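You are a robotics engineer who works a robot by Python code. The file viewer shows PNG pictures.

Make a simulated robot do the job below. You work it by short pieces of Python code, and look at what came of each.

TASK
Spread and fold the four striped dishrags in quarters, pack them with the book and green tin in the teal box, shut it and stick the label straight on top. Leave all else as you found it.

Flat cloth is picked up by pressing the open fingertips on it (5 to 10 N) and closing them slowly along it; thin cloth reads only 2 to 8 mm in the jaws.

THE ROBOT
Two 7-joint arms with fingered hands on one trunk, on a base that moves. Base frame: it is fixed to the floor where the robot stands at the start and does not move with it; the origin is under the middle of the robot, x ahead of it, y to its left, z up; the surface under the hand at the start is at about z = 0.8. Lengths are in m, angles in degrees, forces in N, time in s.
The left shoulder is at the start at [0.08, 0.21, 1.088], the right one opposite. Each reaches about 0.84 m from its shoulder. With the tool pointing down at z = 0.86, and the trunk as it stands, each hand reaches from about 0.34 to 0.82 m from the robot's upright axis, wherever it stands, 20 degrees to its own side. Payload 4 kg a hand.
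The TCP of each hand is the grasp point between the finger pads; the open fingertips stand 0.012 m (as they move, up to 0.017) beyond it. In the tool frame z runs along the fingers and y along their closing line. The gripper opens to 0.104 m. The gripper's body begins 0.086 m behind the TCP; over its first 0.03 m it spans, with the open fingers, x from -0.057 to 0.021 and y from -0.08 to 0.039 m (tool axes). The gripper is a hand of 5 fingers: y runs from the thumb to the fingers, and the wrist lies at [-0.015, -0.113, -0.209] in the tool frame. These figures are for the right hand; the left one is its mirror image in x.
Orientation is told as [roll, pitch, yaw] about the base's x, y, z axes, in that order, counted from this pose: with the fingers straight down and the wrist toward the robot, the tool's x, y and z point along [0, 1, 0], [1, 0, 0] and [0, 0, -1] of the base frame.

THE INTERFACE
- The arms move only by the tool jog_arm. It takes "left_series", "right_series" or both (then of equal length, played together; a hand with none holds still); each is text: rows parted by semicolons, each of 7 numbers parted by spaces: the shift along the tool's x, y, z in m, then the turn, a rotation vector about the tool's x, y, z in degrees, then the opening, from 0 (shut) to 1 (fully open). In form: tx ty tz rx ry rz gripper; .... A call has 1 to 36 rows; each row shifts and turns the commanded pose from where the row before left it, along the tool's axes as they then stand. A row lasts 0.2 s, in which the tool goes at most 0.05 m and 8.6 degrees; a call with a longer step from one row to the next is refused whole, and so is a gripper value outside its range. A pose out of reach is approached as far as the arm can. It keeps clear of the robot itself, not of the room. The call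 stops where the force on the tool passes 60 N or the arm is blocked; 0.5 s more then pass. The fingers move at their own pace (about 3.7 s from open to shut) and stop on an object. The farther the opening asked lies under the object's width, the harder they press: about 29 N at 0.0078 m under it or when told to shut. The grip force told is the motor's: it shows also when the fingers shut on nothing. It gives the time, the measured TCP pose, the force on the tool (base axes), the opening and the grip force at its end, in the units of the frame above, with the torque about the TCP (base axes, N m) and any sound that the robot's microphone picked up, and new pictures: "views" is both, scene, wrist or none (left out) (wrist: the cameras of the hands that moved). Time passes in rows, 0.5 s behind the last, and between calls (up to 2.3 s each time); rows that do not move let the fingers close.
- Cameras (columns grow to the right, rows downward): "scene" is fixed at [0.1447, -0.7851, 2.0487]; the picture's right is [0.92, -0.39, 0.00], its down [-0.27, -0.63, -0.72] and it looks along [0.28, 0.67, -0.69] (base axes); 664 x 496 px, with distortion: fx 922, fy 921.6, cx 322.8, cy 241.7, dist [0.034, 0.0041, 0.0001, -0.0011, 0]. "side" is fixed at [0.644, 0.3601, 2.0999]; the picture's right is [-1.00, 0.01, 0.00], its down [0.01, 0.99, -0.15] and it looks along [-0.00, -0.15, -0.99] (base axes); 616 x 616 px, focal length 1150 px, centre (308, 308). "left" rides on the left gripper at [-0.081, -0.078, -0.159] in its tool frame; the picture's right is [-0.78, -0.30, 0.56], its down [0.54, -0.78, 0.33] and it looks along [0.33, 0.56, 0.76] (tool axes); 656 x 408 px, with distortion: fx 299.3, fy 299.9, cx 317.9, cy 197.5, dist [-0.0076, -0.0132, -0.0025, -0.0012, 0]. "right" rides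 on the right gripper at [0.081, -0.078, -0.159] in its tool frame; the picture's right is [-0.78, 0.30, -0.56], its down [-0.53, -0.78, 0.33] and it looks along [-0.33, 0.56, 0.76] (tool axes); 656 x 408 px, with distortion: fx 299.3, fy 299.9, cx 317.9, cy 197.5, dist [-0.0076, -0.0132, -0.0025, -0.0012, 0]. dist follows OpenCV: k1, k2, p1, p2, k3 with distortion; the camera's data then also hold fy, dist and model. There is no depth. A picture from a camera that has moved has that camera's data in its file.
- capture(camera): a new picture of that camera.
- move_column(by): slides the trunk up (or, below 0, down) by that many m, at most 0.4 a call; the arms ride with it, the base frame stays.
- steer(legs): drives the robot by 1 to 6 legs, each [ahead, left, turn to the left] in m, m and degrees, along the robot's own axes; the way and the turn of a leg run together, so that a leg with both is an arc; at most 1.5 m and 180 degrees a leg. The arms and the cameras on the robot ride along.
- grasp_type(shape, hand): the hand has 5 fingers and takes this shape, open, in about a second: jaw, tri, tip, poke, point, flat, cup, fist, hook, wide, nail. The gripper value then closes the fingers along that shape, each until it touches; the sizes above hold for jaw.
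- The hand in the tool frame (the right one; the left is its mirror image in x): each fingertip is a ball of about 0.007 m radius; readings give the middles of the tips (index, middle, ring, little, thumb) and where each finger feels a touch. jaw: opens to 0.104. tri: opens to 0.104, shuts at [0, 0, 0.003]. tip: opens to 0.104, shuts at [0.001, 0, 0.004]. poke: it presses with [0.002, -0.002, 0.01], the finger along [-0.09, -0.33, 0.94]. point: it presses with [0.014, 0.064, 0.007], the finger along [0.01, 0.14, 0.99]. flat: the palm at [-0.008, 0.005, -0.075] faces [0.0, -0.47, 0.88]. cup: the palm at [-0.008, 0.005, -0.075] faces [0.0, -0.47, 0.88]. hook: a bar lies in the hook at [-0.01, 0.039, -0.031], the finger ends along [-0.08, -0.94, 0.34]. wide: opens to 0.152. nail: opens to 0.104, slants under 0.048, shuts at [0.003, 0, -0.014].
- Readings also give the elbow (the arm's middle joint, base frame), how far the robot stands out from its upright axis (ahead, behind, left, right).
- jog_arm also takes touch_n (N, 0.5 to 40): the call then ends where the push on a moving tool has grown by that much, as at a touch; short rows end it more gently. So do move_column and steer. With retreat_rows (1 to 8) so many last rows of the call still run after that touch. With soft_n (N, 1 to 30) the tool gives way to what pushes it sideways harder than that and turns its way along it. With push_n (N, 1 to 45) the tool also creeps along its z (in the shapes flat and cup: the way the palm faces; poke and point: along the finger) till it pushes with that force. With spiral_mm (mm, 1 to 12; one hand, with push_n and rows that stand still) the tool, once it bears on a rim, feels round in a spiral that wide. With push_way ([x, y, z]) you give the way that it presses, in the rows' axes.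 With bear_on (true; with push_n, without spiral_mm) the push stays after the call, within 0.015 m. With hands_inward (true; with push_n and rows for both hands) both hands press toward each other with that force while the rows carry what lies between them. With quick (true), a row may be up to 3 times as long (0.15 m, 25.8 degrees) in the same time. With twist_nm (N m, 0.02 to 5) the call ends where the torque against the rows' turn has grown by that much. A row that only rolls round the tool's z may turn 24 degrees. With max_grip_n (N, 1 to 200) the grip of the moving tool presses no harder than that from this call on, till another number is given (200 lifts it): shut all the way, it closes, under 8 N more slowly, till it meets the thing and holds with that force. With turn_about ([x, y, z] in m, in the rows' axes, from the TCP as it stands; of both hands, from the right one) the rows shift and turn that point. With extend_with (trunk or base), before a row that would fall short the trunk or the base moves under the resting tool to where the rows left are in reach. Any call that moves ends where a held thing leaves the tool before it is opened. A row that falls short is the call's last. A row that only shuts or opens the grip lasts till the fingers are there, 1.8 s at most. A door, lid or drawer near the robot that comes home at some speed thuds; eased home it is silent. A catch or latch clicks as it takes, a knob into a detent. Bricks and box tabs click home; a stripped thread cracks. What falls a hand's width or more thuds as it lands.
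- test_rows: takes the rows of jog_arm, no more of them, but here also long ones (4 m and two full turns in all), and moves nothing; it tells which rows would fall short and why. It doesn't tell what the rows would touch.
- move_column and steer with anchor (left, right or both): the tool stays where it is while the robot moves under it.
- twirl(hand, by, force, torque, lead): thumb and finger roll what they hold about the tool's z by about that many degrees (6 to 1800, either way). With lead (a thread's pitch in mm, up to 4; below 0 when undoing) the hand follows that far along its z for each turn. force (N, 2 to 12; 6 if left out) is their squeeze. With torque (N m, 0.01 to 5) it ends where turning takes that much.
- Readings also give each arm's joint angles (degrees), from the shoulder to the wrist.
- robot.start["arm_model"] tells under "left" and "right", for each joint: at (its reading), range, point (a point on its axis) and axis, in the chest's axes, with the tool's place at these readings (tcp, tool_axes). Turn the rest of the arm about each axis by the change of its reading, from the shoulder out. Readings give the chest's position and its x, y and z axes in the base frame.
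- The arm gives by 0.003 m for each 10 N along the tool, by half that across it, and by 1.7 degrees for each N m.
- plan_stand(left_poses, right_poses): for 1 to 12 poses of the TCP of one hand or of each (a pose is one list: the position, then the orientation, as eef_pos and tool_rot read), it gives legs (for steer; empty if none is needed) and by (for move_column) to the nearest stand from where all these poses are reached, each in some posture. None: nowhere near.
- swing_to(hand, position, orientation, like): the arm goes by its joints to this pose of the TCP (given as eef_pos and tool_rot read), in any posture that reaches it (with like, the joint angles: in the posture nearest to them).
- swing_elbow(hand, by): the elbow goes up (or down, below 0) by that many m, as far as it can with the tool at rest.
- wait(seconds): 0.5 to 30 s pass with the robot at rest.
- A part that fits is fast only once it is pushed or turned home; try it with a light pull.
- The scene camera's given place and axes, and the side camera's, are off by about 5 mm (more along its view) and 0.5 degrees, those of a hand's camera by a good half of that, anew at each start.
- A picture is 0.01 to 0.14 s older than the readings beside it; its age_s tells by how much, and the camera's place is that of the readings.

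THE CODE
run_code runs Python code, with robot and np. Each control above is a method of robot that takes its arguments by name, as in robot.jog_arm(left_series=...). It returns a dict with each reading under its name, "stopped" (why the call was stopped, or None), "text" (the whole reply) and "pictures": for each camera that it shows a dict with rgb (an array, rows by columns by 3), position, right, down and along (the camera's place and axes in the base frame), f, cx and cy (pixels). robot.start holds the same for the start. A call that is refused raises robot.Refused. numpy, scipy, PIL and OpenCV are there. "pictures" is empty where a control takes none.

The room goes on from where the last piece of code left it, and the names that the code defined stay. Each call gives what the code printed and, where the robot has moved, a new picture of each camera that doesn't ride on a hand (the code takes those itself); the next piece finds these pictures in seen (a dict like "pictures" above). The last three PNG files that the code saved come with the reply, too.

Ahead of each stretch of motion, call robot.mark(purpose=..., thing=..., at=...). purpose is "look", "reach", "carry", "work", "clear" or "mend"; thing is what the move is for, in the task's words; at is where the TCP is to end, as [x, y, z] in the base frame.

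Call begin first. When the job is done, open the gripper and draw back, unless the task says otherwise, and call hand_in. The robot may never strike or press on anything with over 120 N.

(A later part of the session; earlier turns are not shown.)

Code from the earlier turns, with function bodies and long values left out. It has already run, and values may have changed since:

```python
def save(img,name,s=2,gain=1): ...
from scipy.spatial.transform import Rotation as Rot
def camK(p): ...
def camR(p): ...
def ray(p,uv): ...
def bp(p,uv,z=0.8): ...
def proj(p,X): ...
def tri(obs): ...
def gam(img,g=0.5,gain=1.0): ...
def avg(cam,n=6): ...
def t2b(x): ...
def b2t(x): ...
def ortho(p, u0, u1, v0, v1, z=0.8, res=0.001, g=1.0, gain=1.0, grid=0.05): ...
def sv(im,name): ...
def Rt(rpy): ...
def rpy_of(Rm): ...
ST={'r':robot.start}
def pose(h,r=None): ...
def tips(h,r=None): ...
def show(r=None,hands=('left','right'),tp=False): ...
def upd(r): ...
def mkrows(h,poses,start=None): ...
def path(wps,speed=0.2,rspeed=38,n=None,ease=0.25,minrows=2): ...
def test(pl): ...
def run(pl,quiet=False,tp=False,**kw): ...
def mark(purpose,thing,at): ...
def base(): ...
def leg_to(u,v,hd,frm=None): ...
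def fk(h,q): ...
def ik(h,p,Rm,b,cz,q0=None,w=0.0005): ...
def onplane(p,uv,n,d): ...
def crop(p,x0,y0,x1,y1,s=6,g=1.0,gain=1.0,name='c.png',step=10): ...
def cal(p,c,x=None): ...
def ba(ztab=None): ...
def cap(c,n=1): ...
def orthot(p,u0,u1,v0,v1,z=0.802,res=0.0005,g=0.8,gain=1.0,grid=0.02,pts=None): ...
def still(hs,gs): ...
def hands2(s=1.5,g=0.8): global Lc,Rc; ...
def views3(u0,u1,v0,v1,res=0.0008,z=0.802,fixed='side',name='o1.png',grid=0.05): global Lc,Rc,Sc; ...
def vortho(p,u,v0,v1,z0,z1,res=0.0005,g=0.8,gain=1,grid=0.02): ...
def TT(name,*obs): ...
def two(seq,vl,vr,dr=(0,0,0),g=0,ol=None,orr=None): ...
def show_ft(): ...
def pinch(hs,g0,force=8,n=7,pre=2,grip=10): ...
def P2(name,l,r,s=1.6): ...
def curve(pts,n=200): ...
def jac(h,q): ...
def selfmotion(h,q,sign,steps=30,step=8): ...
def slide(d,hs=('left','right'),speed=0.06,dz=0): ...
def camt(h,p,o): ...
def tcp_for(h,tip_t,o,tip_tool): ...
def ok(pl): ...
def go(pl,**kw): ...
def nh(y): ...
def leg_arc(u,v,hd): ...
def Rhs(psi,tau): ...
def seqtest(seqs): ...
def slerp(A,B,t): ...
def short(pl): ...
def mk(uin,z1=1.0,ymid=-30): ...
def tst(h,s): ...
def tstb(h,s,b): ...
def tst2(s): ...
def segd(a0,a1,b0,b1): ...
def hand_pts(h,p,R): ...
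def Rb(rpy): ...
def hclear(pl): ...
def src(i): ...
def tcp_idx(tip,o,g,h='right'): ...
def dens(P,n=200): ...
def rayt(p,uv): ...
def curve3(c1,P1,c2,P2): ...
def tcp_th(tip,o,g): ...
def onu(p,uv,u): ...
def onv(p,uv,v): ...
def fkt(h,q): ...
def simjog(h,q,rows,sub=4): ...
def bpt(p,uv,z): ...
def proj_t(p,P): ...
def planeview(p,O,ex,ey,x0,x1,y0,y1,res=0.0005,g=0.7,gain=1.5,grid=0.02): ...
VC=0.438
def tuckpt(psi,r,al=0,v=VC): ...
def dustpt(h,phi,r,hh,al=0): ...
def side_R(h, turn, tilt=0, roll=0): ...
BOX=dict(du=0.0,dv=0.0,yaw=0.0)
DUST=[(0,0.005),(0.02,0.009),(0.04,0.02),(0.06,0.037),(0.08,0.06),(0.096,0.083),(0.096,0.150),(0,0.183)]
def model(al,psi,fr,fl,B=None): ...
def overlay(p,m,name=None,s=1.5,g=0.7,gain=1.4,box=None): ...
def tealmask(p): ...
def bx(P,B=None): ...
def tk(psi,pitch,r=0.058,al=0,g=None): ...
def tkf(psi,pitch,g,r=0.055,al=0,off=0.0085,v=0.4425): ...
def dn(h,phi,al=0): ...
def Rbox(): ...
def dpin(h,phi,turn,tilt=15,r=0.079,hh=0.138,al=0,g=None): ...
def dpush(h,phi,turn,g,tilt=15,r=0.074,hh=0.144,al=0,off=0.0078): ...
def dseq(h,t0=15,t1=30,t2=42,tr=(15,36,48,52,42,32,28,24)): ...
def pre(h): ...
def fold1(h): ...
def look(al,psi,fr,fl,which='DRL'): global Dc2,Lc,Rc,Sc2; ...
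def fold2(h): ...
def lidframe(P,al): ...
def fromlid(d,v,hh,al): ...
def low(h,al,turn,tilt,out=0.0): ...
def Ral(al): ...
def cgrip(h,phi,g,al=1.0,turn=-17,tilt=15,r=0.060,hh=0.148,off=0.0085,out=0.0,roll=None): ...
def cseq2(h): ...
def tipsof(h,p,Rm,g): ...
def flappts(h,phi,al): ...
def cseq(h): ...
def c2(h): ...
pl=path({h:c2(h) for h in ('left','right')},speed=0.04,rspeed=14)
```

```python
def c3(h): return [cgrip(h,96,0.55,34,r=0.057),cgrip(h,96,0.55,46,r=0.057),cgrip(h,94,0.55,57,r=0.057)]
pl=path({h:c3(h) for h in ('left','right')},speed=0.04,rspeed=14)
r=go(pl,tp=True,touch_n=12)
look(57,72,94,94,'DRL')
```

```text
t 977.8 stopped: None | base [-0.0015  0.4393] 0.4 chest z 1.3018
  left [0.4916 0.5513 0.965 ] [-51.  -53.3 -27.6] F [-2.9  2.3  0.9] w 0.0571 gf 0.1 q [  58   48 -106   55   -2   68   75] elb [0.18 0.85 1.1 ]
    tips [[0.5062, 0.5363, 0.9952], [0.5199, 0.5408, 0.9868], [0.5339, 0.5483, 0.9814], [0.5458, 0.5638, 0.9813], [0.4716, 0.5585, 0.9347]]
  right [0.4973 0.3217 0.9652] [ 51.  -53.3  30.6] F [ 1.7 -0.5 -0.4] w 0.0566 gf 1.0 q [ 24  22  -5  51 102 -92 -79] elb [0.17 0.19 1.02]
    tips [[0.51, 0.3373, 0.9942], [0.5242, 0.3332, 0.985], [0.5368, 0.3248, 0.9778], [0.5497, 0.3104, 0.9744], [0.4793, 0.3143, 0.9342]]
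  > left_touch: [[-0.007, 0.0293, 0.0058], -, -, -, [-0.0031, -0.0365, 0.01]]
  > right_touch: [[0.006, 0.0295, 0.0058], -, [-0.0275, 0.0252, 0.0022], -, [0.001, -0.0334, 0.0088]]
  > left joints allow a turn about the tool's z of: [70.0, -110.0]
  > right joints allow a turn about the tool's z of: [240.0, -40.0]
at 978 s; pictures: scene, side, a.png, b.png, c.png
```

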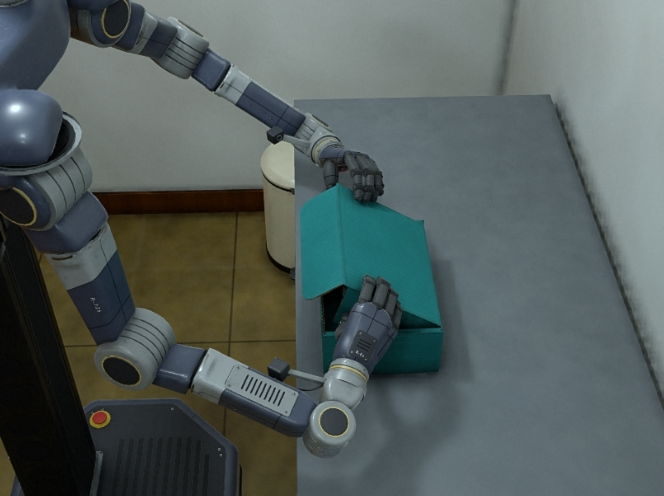

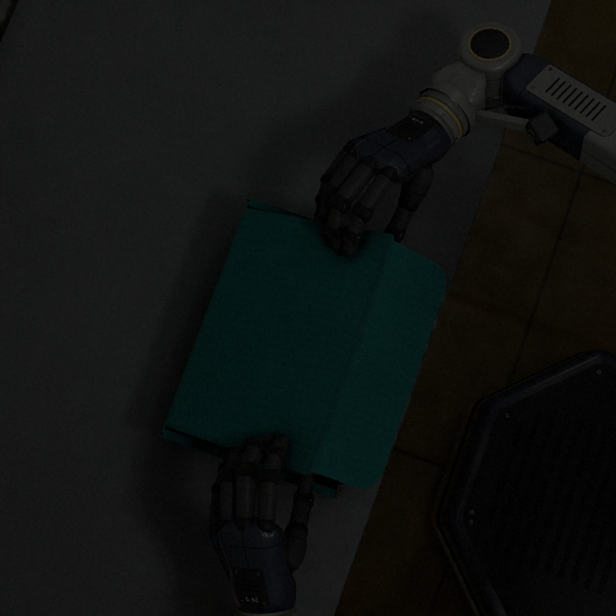

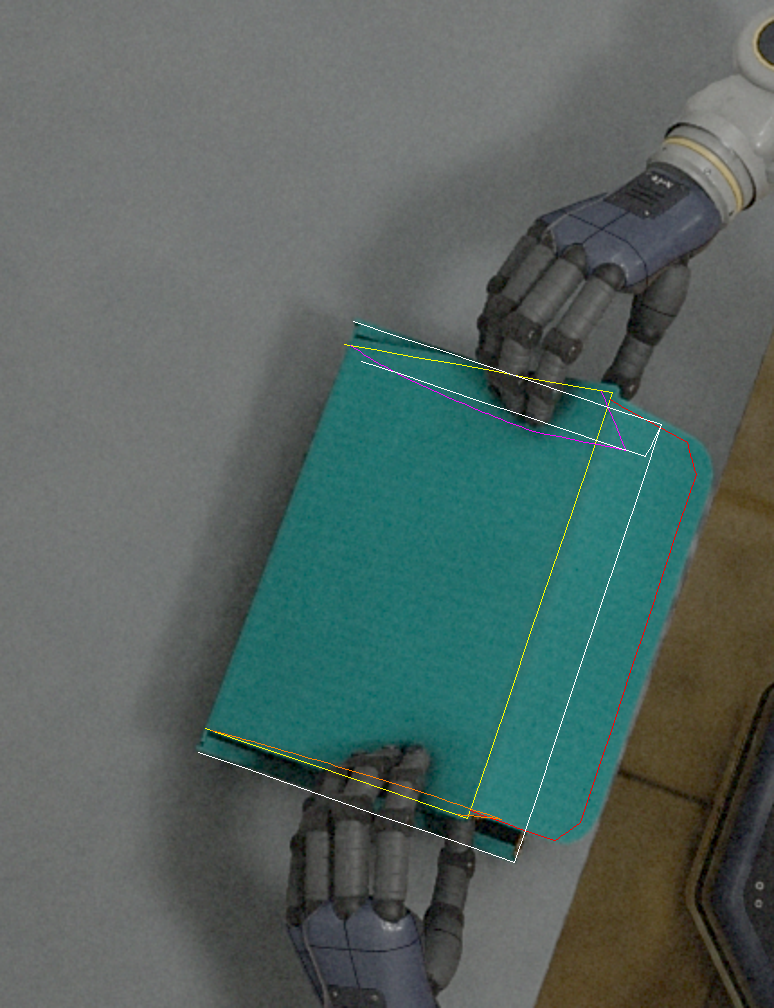

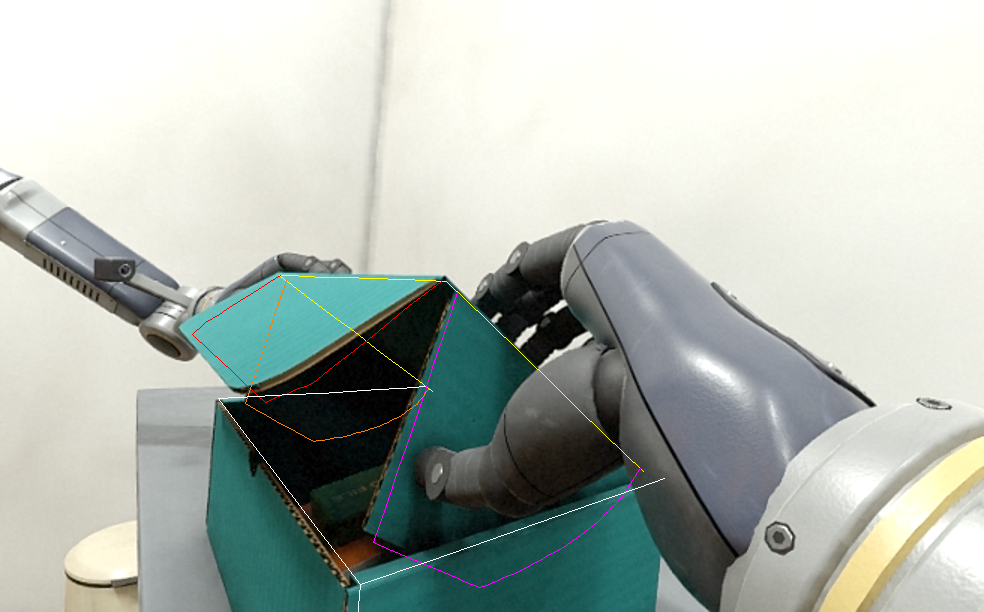

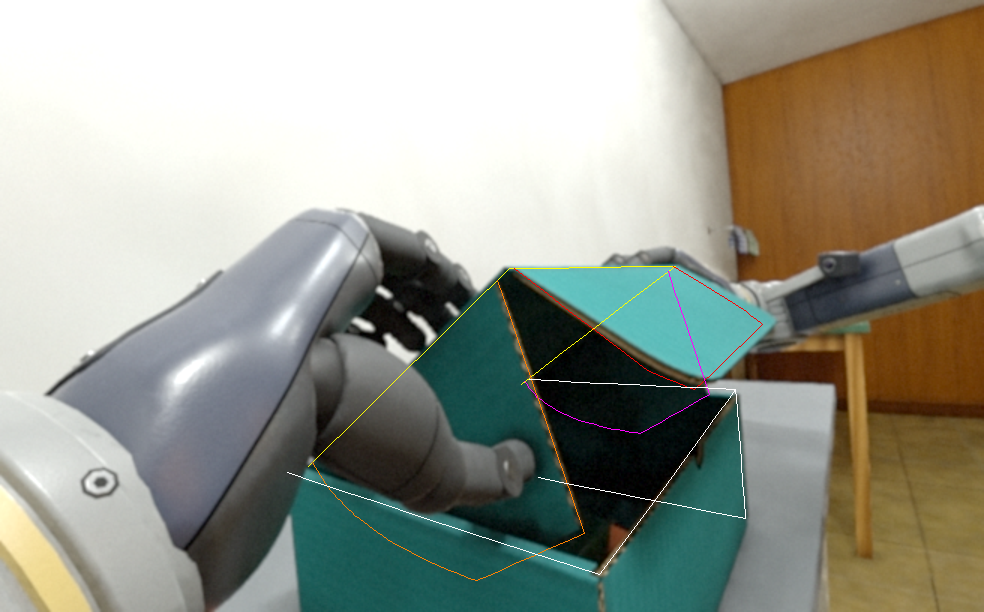

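```python
for h in ('left','right'): print(h,[np.round(lidframe(t,57),4).tolist() for t in tips(h)])
def top(al,psi,r=0.046,hh=0.14,v=0.425,lift=0.0,tl=0.0,yaw=0):
    a=np.radians(al); p=np.radians(al+psi)
    T=bx(tuckpt(psi,r,al,v)+(0.009+tl)*np.array([np.cos(p),0,np.sin(p)]))[0]
    F=fromlid(-0.0085-lift,v,hh,al)
    d=F-T; L=np.linalg.norm(d); pitch=-np.degrees(np.arcsin(d[2]/L)); g=(L-0.015)/0.104
    Rm=Rt((0,pitch,BOX['yaw']))
    return (tcp_th(T,Rm,g)-Rm@np.array([0,0,0.0015]),Rm,float(g))
for a_,p_ in [(57,70),(59,90),(62,110),(67,110),(71,107)]:
    x=top(a_,p_); print(a_,p_,x[0],np.round(rpy_of(x[1]),1),round(x[2],2))
pR,RR=pose('right')
t0=top(57,70,lift=0.004,tl=0.006)
wp=[(pR+np.array([0.002,-0.025,0.015]),RR,0.62),(np.array([0.485,0.295,1.035]),slerp(RR,t0[1],0.35),0.75),(np.array([0.478,0.36,1.05]),slerp(RR,t0[1],0.75),t0[2]),(t0[0]+np.array([0,-0.005,0.035]),t0[1],t0[2]),t0]
pl=path({'right':wp},speed=0.12)
def lidpts(al,psi):
    P=[fromlid(0,v,hh,al) for v in np.linspace(0.317,0.559,25) for hh in np.linspace(0,0.19,20)]
    P+=[bx(tuckpt(psi,r_,al,v))[0] for v in np.linspace(0.322,0.554,24) for r_ in np.linspace(0,0.081,10)]
    return np.vstack([np.array(P),flappts('right',90,al),flappts('left',90,al)])
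F=lidpts(57,70); print([round(float(np.linalg.norm(tipsof('right',*row)[:,None]-F[None],axis=2).min()),3) for row in pl['right']])
print(ok(pl),len(pl['right']),hclear(pl)); print(np.round(simjog('right',ST['r']['right_joint angles'],pl['right'])[::3]).astype(int))
plT=pl
pl2=path({'right':wp+[top(59,90),top(62,110),top(71,107)]},speed=0.12); print(short(pl2))
```

```text
left [[-0.0113, 0.537, 0.1529], [-0.0118, 0.5411, 0.1367], [-0.015, 0.5483, 0.1218], [-0.0216, 0.5634, 0.1115], [0.058, 0.5601, 0.1484]]
right [[-0.0097, 0.3379, 0.1535], [-0.0096, 0.3335, 0.1366], [-0.0104, 0.3247, 0.1223], [-0.0143, 0.3101, 0.11], [0.0577, 0.3158, 0.1471]]
57 70 [0.4745 0.4234 0.9892] [ 0.  -0.3  1.5] 0.71
59 90 [0.476  0.4235 0.9773] [  0.  -11.7   1.5] 0.63
62 110 [0.4788 0.4236 0.965 ] [  0.  -24.1   1.5] 0.52
67 110 [0.474  0.4234 0.9515] [ -0.  -29.1   1.5] 0.52
71 107 [0.4698 0.4233 0.9406] [  0.  -31.7   1.5] 0.54
[0.009, 0.019, 0.026, 0.03, 0.032, 0.035, 0.039, 0.042, 0.044, 0.042, 0.04, 0.043, 0.048, 0.052, 0.053, 0.051, 0.044, 0.036, 0.026, 0.017, 0.012]
True 21 [0.24, 0.24, 0.25, 0.26, 0.26, 0.26, 0.26, 0.27, 0.26, 0.26, 0.25, 0.23, 0.22, 0.21, 0.19, 0.17, 0.15, 0.14, 0.14, 0.13, 0.13]
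[[ 25  23  -5  50 102 -93 -79]
 [ 28  23  -5  54 101 -95 -74]
 [ 31  13  -7  86  83 -83 -50]
 [ 29  10 -11 107  59 -78 -27]
 [ 17  14 -20 117  26 -81   2]
 [  0  28 -31 109  -1 -98  30]
 [ -5  28 -34 103  -6 -98  36]]
every row is in reach
at 978 s; pictures: scene, side
```

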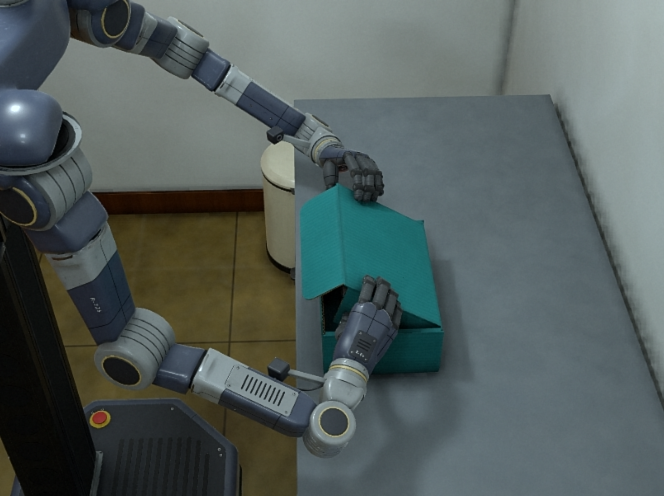

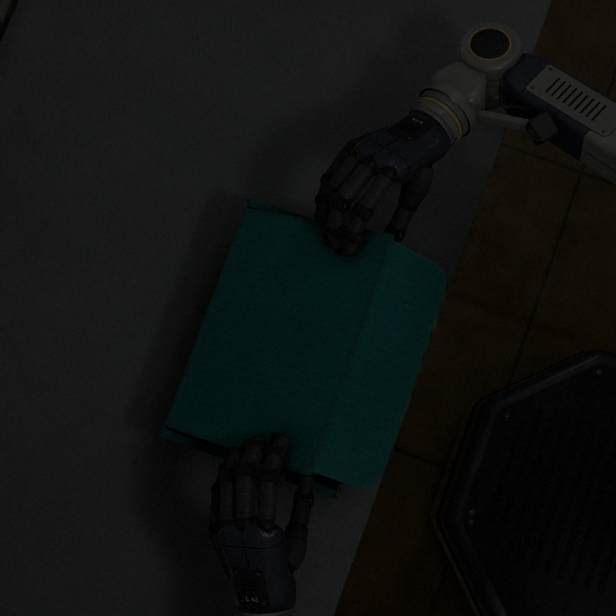

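```python
mark('reach','teal box tuck flap',t0[0])
r=go(plT,tp=True)
look(56,70,90,94,'DRL')
```

```text
t 982.4 stopped: None | base [-0.0015  0.4393] 0.4 chest z 1.3015
  right [0.4737 0.4248 0.9937] [0.2 0.4 1.5] F [ 0.7 -0.2  1. ] w 0.079 gf 0.2 q [ -5  26 -35 102  -8 -95  37] elb [0.2  0.23 1.02]
    tips [[0.5198, 0.4318, 0.9891], [0.5212, 0.4157, 0.9896], [0.522, 0.3976, 0.993], [0.5236, 0.3839, 1.0072], [0.4256, 0.4241, 0.9919]]
  > left_touch: [[-0.0059, 0.0295, 0.0059], -, -, -, [-0.0033, -0.0375, 0.0104]]
  > right joints allow a turn about the tool's z of: [40.0, -220.0]
at 982 s; pictures: scene, side, a.png, b.png, c.png
```

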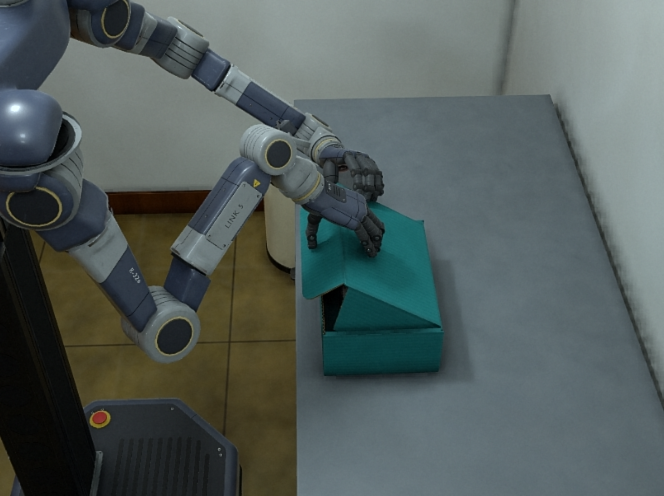

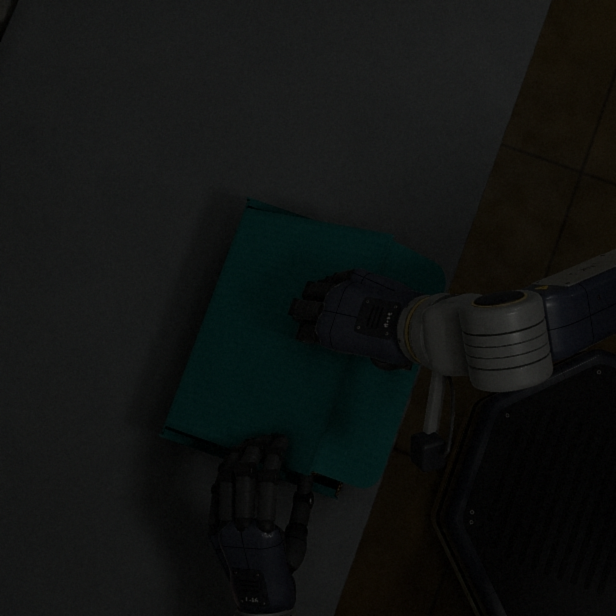

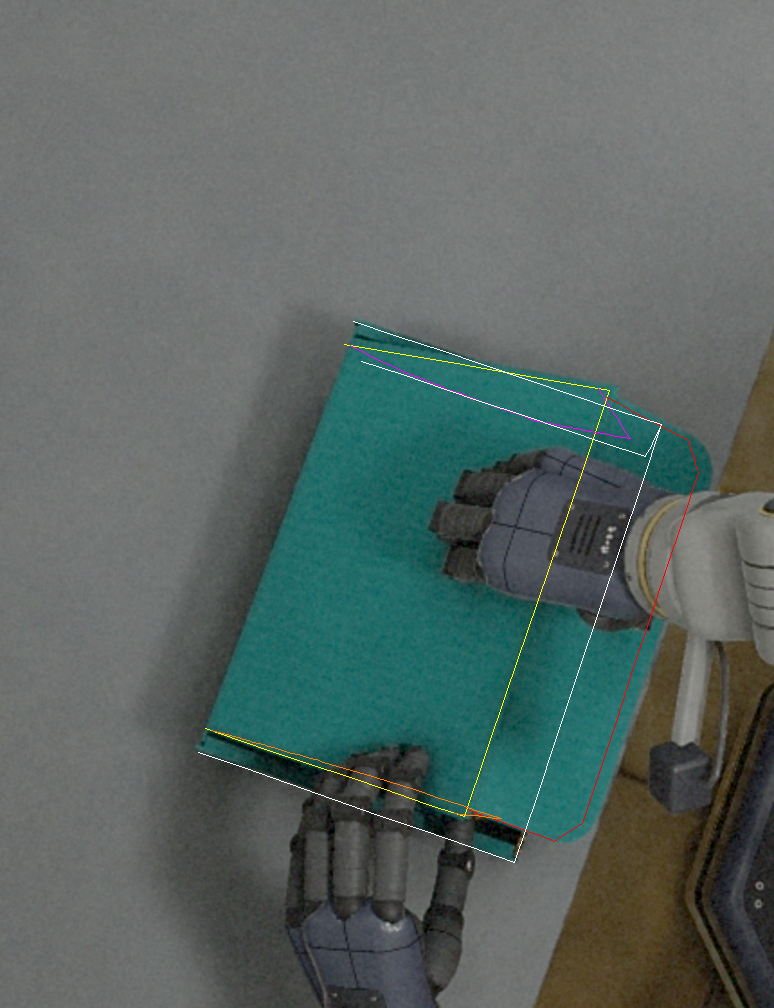

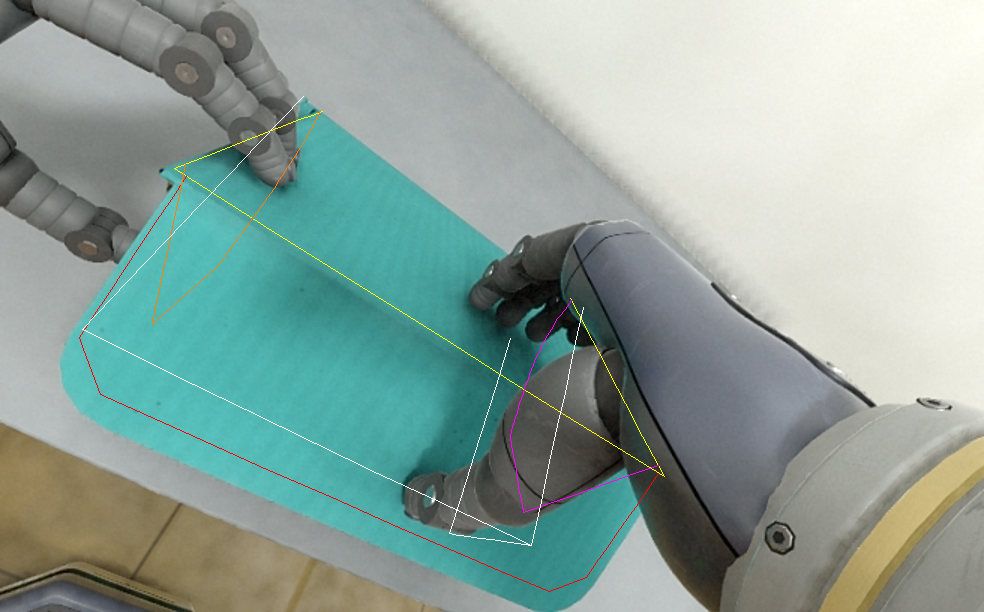

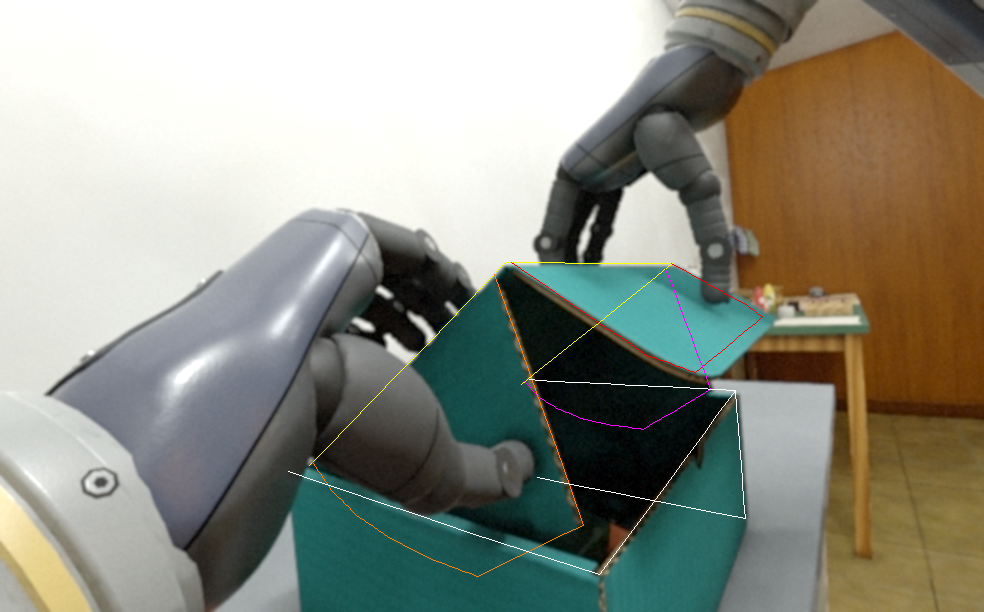

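```python
pL,RL=pose('left'); nL=np.array([np.cos(np.radians(57)),0,np.sin(np.radians(57))])
mark('work','teal box tuck flap',top(71,107)[0])
wp={'right':[top(57.3,72,lift=0.001),top(58,84,lift=0.001),top(59,97,lift=0.001),top(61,109,lift=0.001)],
    'left':[(pL+np.array([0,0.001,0]),RL,0.55),(pL+np.array([0,0.012,0])+0.003*nL,RL,0.57),(pL+np.array([0,0.028,0])+0.006*nL,RL,0.58),(pL+np.array([0,0.045,0])+0.008*nL,RL,0.58)]}
pl=path(wp,speed=0.03,rspeed=12); print(len(pl['left']))
r=go(pl,tp=True)
look(61,109,90,90,'SRL')
```

```text
14
t 985.6 stopped: None | base [-0.0015  0.4393] 0.4 chest z 1.3015
  right [0.4786 0.4237 0.9688] [ -0.1 -22.8   1.5] F [-1.6  1.   2.1] w 0.0571 gf 0.0 q [ -1   4 -40 106 -37 -63  44] elb [0.09 0.21 1.  ]
    tips [[0.513, 0.4313, 0.9791], [0.5135, 0.4139, 0.9795], [0.5089, 0.3958, 0.9817], [0.5063, 0.3819, 0.9935], [0.4473, 0.4233, 0.9514]]
  left [0.4957 0.597  0.972 ] [-51.2 -53.3 -27.5] F [-2.8  1.3  1.2] w 0.0588 gf 0.0 q [  60   50 -105   50   -2   74   78] elb [0.18 0.86 1.11]
    tips [[0.5107, 0.5814, 1.0031], [0.5246, 0.5863, 0.9953], [0.5392, 0.5949, 0.9895], [0.5518, 0.6092, 0.988], [0.4756, 0.6042, 0.9417]]
  > right_touch: [-, -, -, -, [0.0003, -0.03, 0.0071]]
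  > left joints allow a turn about the tool's z of: [50.0, -110.0]
  > right joints allow a turn about the tool's z of: [170.0, -260.0]
at 986 s; pictures: scene, side, d.png, b.png, c.png
```

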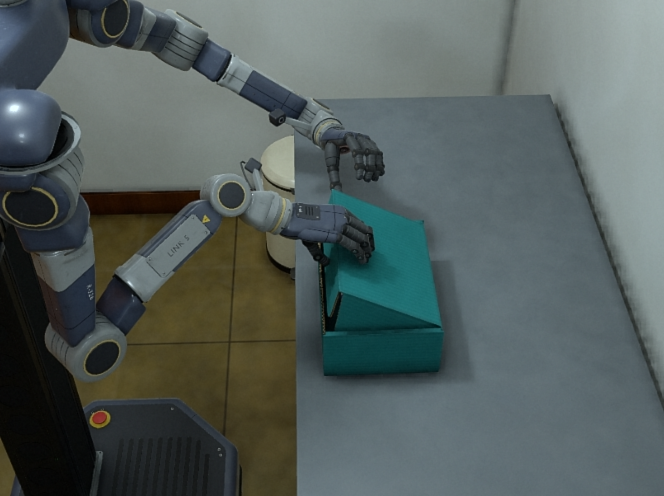

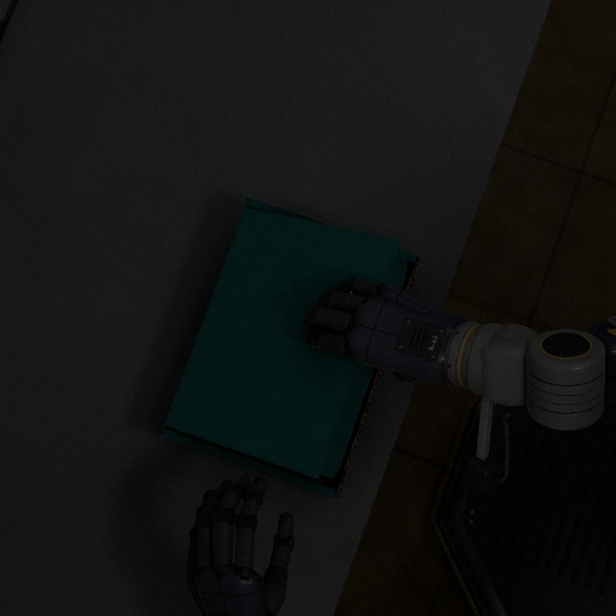

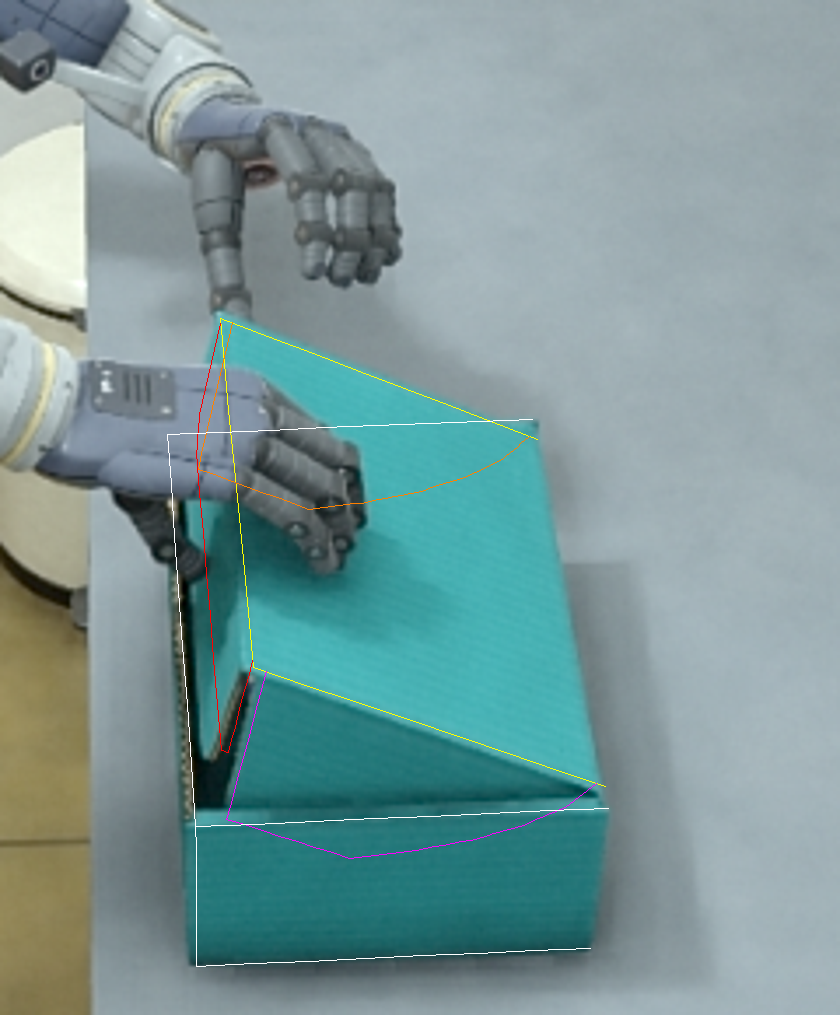

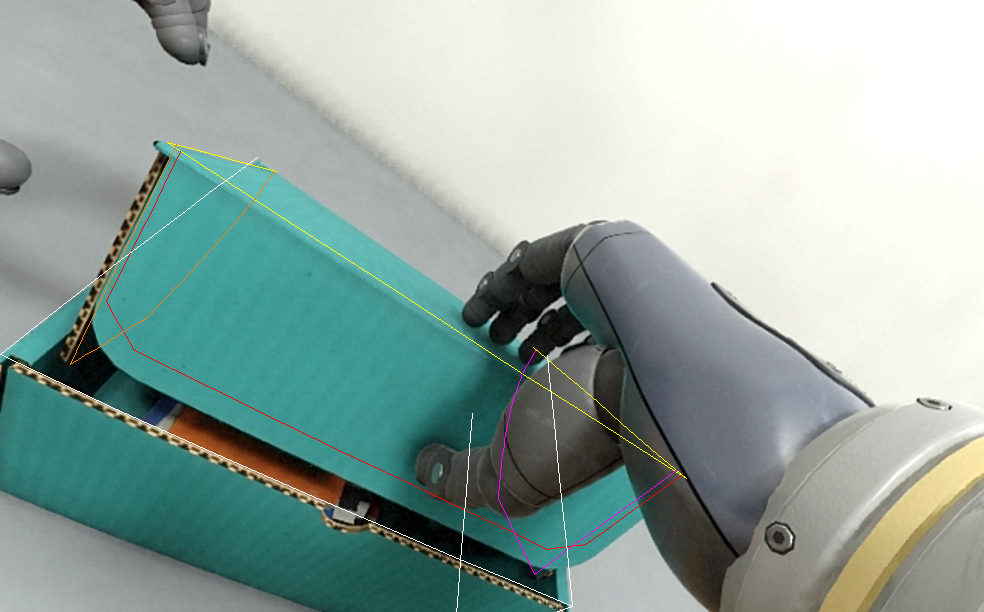

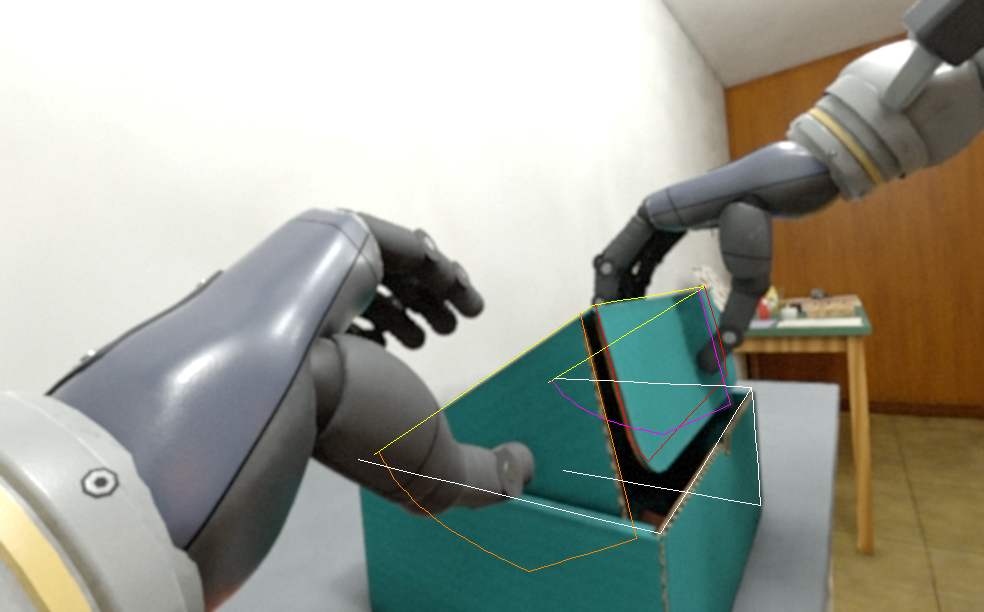

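```python
mark('work','teal box lid',(0.465,0.423,0.905))
pl=path({'right':[top(64,111),top(67.5,110),top(71,107)]},speed=0.025,rspeed=12)
r=go(pl,tp=True,touch_n=10)
look(71,107,90,90,'SRL')
```

```text
t 987.7 stopped: None | base [-0.0015  0.4393] 0.4 chest z 1.3015
  right [0.4701 0.4233 0.9405] [  0.3 -31.8   1.4] F [-0.2 -0.5  1.7] w 0.058 gf 3.5 q [  0  -6 -39 101 -56 -46  58] elb [0.03 0.21 1.  ]
    tips [[0.5024, 0.4308, 0.9561], [0.5029, 0.4134, 0.9564], [0.4981, 0.3952, 0.9577], [0.4925, 0.3808, 0.9677], [0.4403, 0.4235, 0.9188]]
  > right_touch: [[0.0062, 0.0306, 0.0076], [-0.0112, 0.0308, 0.0084], [-0.0282, 0.028, 0.0036], -, [0.0004, -0.032, 0.0067]]
  > right joints allow a turn about the tool's z of: [200.0, -20.0]
at 988 s; pictures: scene, side, d.png, b.png, c.png
```

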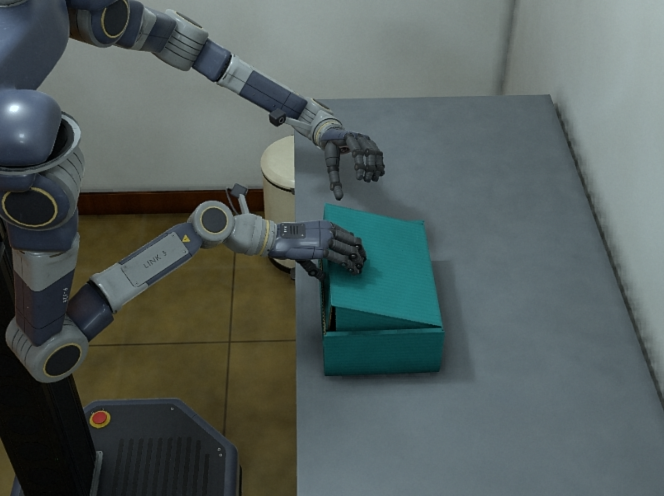

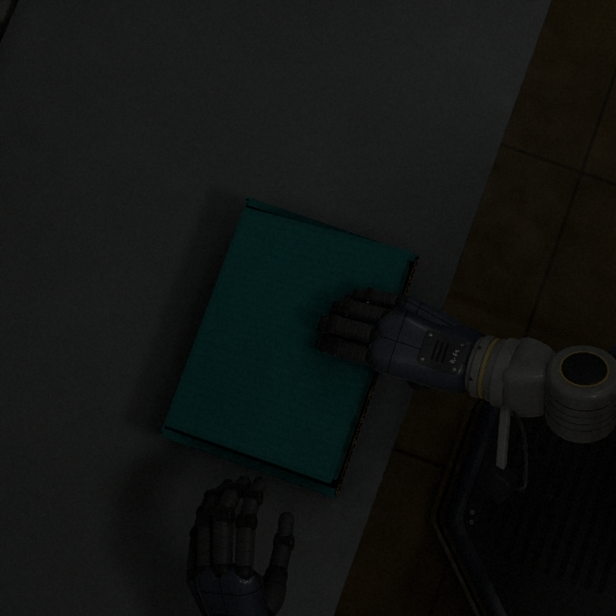

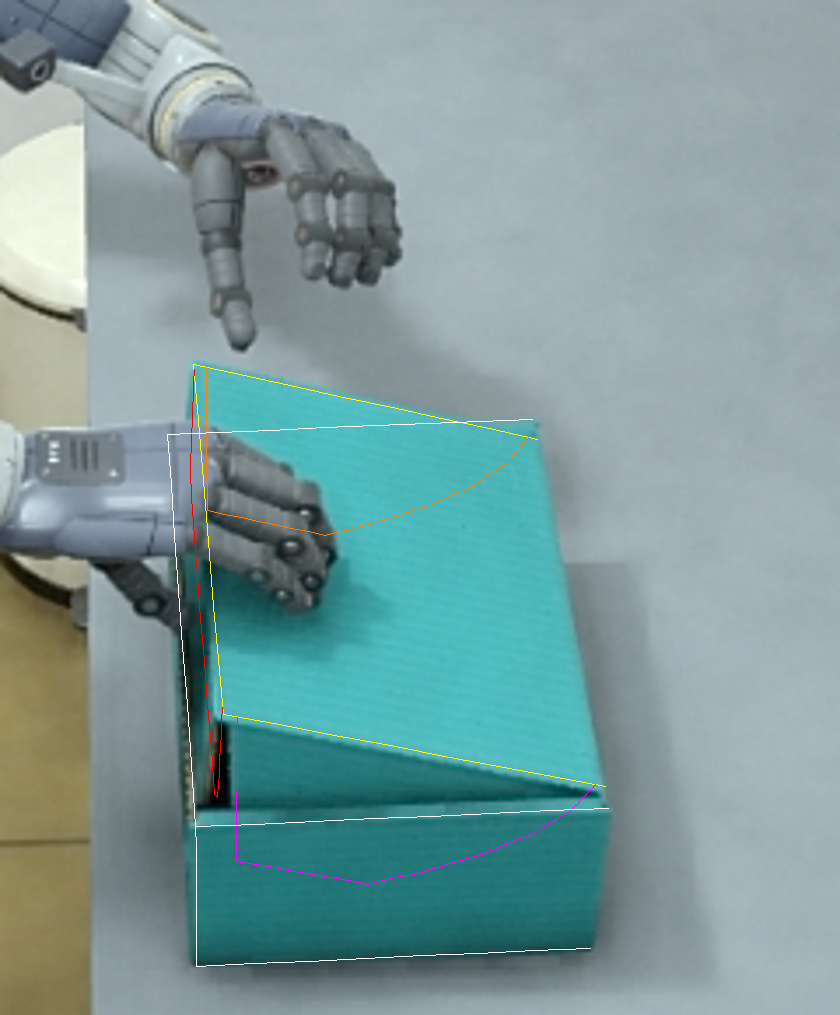

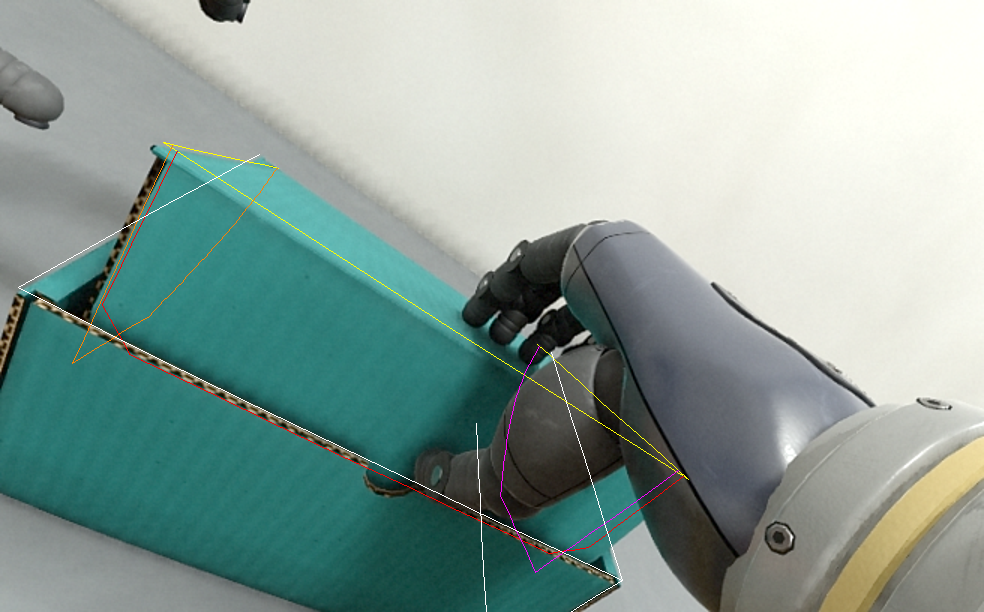

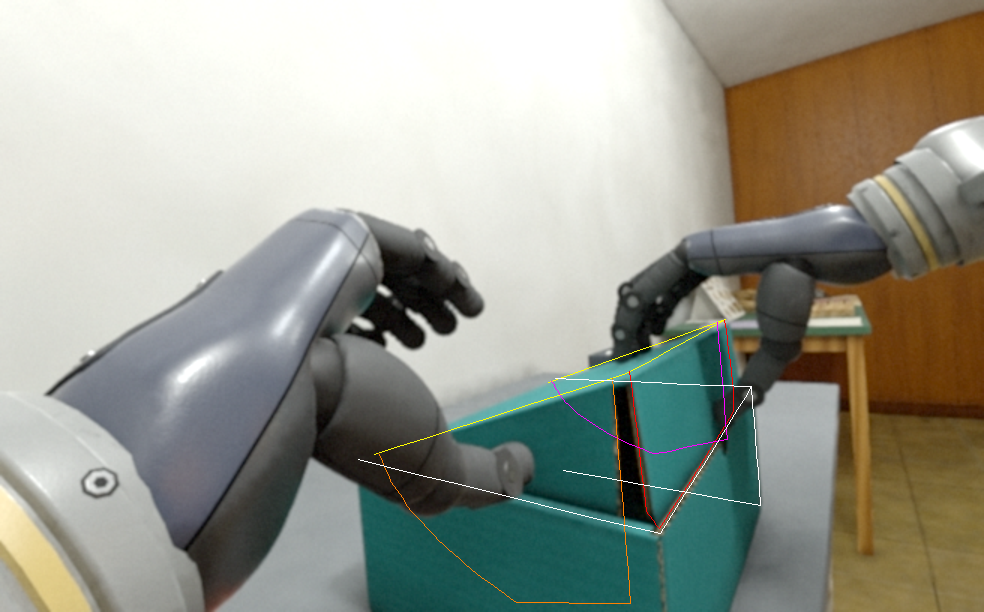

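```python
def fing(al,pitch,g,hh=0.141,v=0.425):
    Rm=Rt((0,pitch,BOX['yaw'])); F=fromlid(-0.0085,v,hh,al)
    return (F-Rm@np.array([0,0.007+0.052*g,0.004]),Rm,g)
print(fing(71,-31.8,0.56)[0],pose('right')[0])
pl=path({'right':[fing(71.5,-26,0.66),fing(76,-21,0.74),fing(83,-19,0.75),fing(87,-18,0.75)]},speed=0.03,rspeed=12)
r=go(pl,tp=True,touch_n=14)
if not r['stopped']:
    pl=path({'right':[fing(93,-18,0.75)]},speed=0.01)
    r=go(pl,tp=True,touch_n=10)
print([l for l in r['text'].split('\n') if 'sound' in l or 'heard' in l])
look(90,90,90,90,'SRL')
```

```text
[0.4678 0.4233 0.9408] [0.4701 0.4233 0.9405]
t 990.6 stopped: None | base [-0.0015  0.4393] 0.4 chest z 1.3015
  right [0.4467 0.4224 0.9086] [ -0.4 -18.4   1.7] F [0.7 0.2 2.2] w 0.0806 gf 0.1 q [ -1  -3 -40 102 -40 -57  47] elb [0.05 0.21 1.  ]
    tips [[0.4912, 0.4299, 0.919], [0.4928, 0.4126, 0.9195], [0.4913, 0.396, 0.9223], [0.4886, 0.3814, 0.9364], [0.4029, 0.4212, 0.8907]]
  > right_touch: [-, [-0.0087, 0.0485, 0.0117], -, -, -]
  > right joints allow a turn about the tool's z of: [170.0, -270.0]
t 993.1 stopped: None | base [-0.0015  0.4393] 0.4 chest z 1.3016
  right [0.4448 0.4225 0.8966] [ -0.  -18.8   1.6] F [-2.8 -0.6  8.8] w 0.0795 gf 0.0 q [  0  -5 -39 100 -42 -54  49] elb [0.04 0.21 1.  ]
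    tips [[0.4892, 0.43, 0.9074], [0.4891, 0.4123, 0.9083], [0.4893, 0.3961, 0.9104], [0.4866, 0.3814, 0.9244], [0.4012, 0.4214, 0.8784]]
  > right_touch: [-, [-0.0099, 0.0461, 0.0119], -, -, -]
  > right joints allow a turn about the tool's z of: [170.0, -270.0]
  off goal right [-0.0001 -0.0001  0.0034]
[]
at 993 s; pictures: scene, side, d.png, b.png, c.png
```

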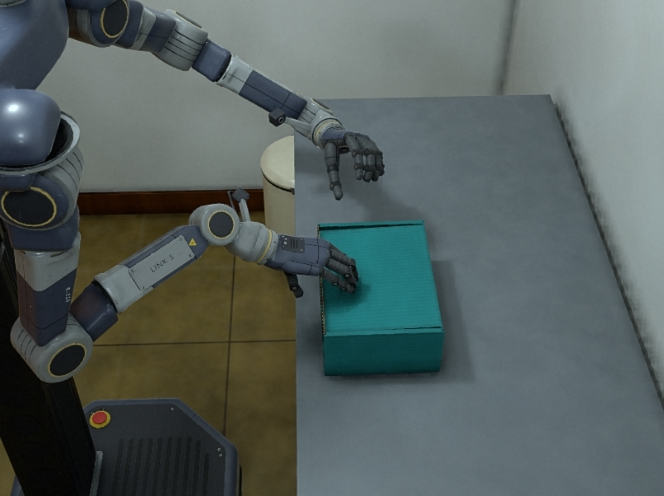

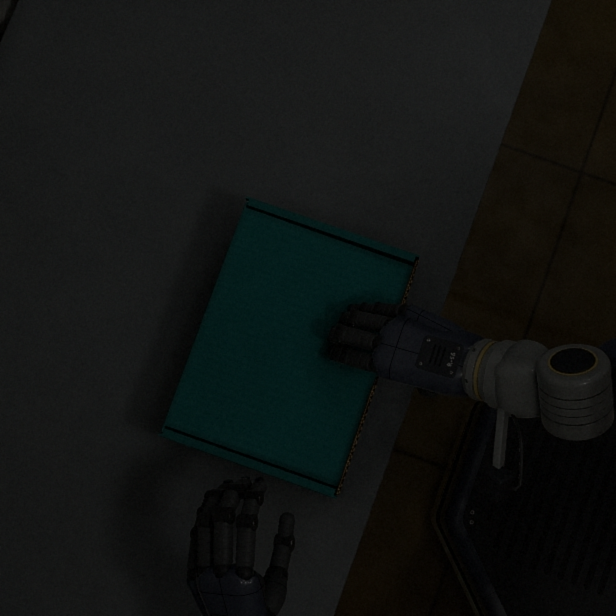

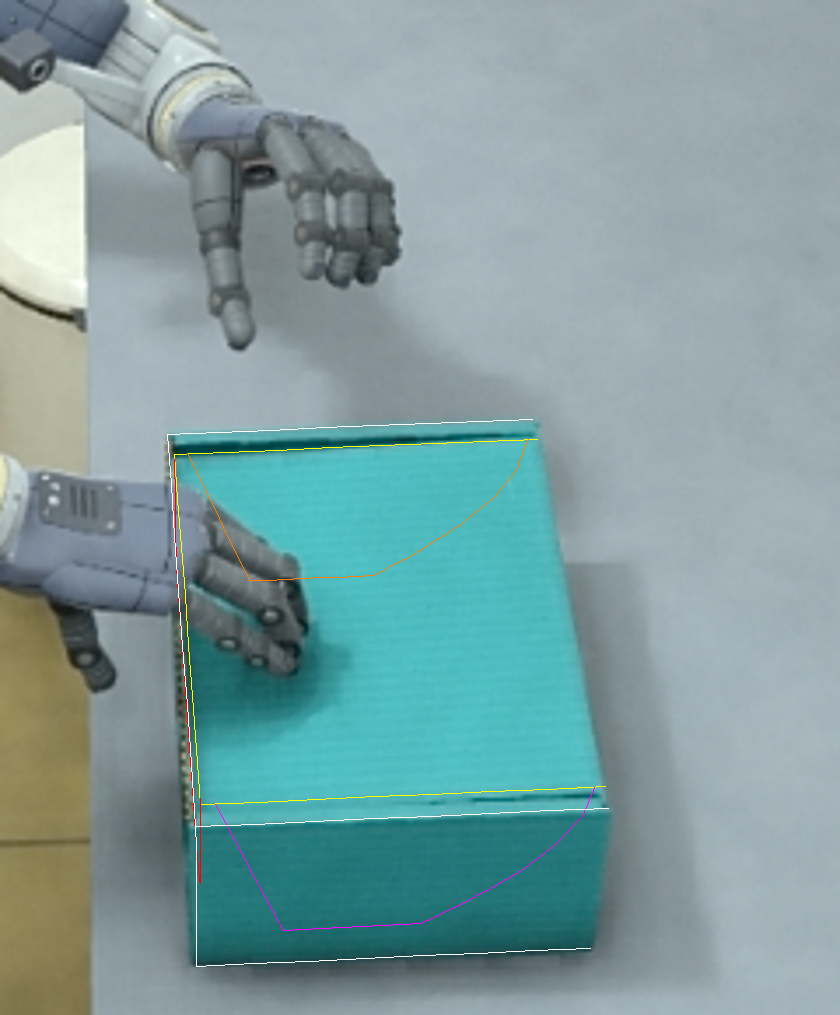

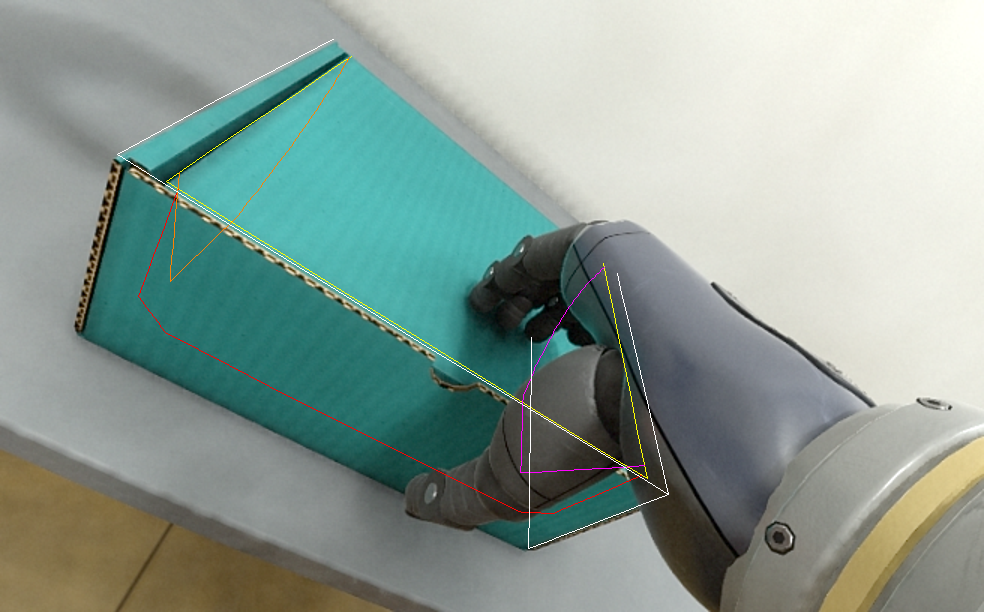

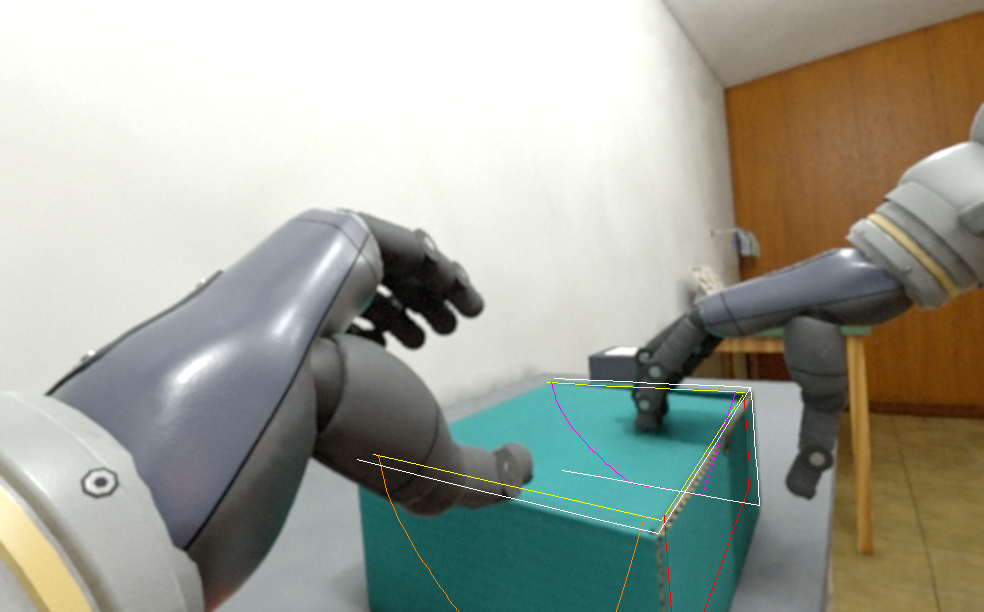

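```python
mark('clear','teal box lid',(0.45,0.39,0.97))
p,Rm=pose('right')
pl=path({'right':[(p+np.array([0,0,0.03]),Rm,0.72),((0.45,0.39,0.975),(0,-20,0),0.62)]},speed=0.08)
r=go(pl,tp=True)
look(90,90,90,90,'SRL')
```

```text
t 995.2 stopped: None | base [-0.0015  0.4393] 0.4 chest z 1.3015
  right [0.4516 0.3897 0.9708] [ -0.1 -19.    0. ] F [-1.2 -0.3 -1.9] w 0.0658 gf 0.0 q [  1  -2 -37 113 -34 -65  37] elb [0.05 0.22 1.  ]
    tips [[0.4896, 0.3961, 0.9797], [0.4898, 0.3791, 0.98], [0.4888, 0.3618, 0.9835], [0.4869, 0.3477, 0.9958], [0.4149, 0.3901, 0.9543]]
  > right joints allow a turn about the tool's z of: [70.0, -270.0]
  off goal right [ 0.0016 -0.0003 -0.0042]
at 995 s; pictures: scene, side, d.png, b.png, c.png
```

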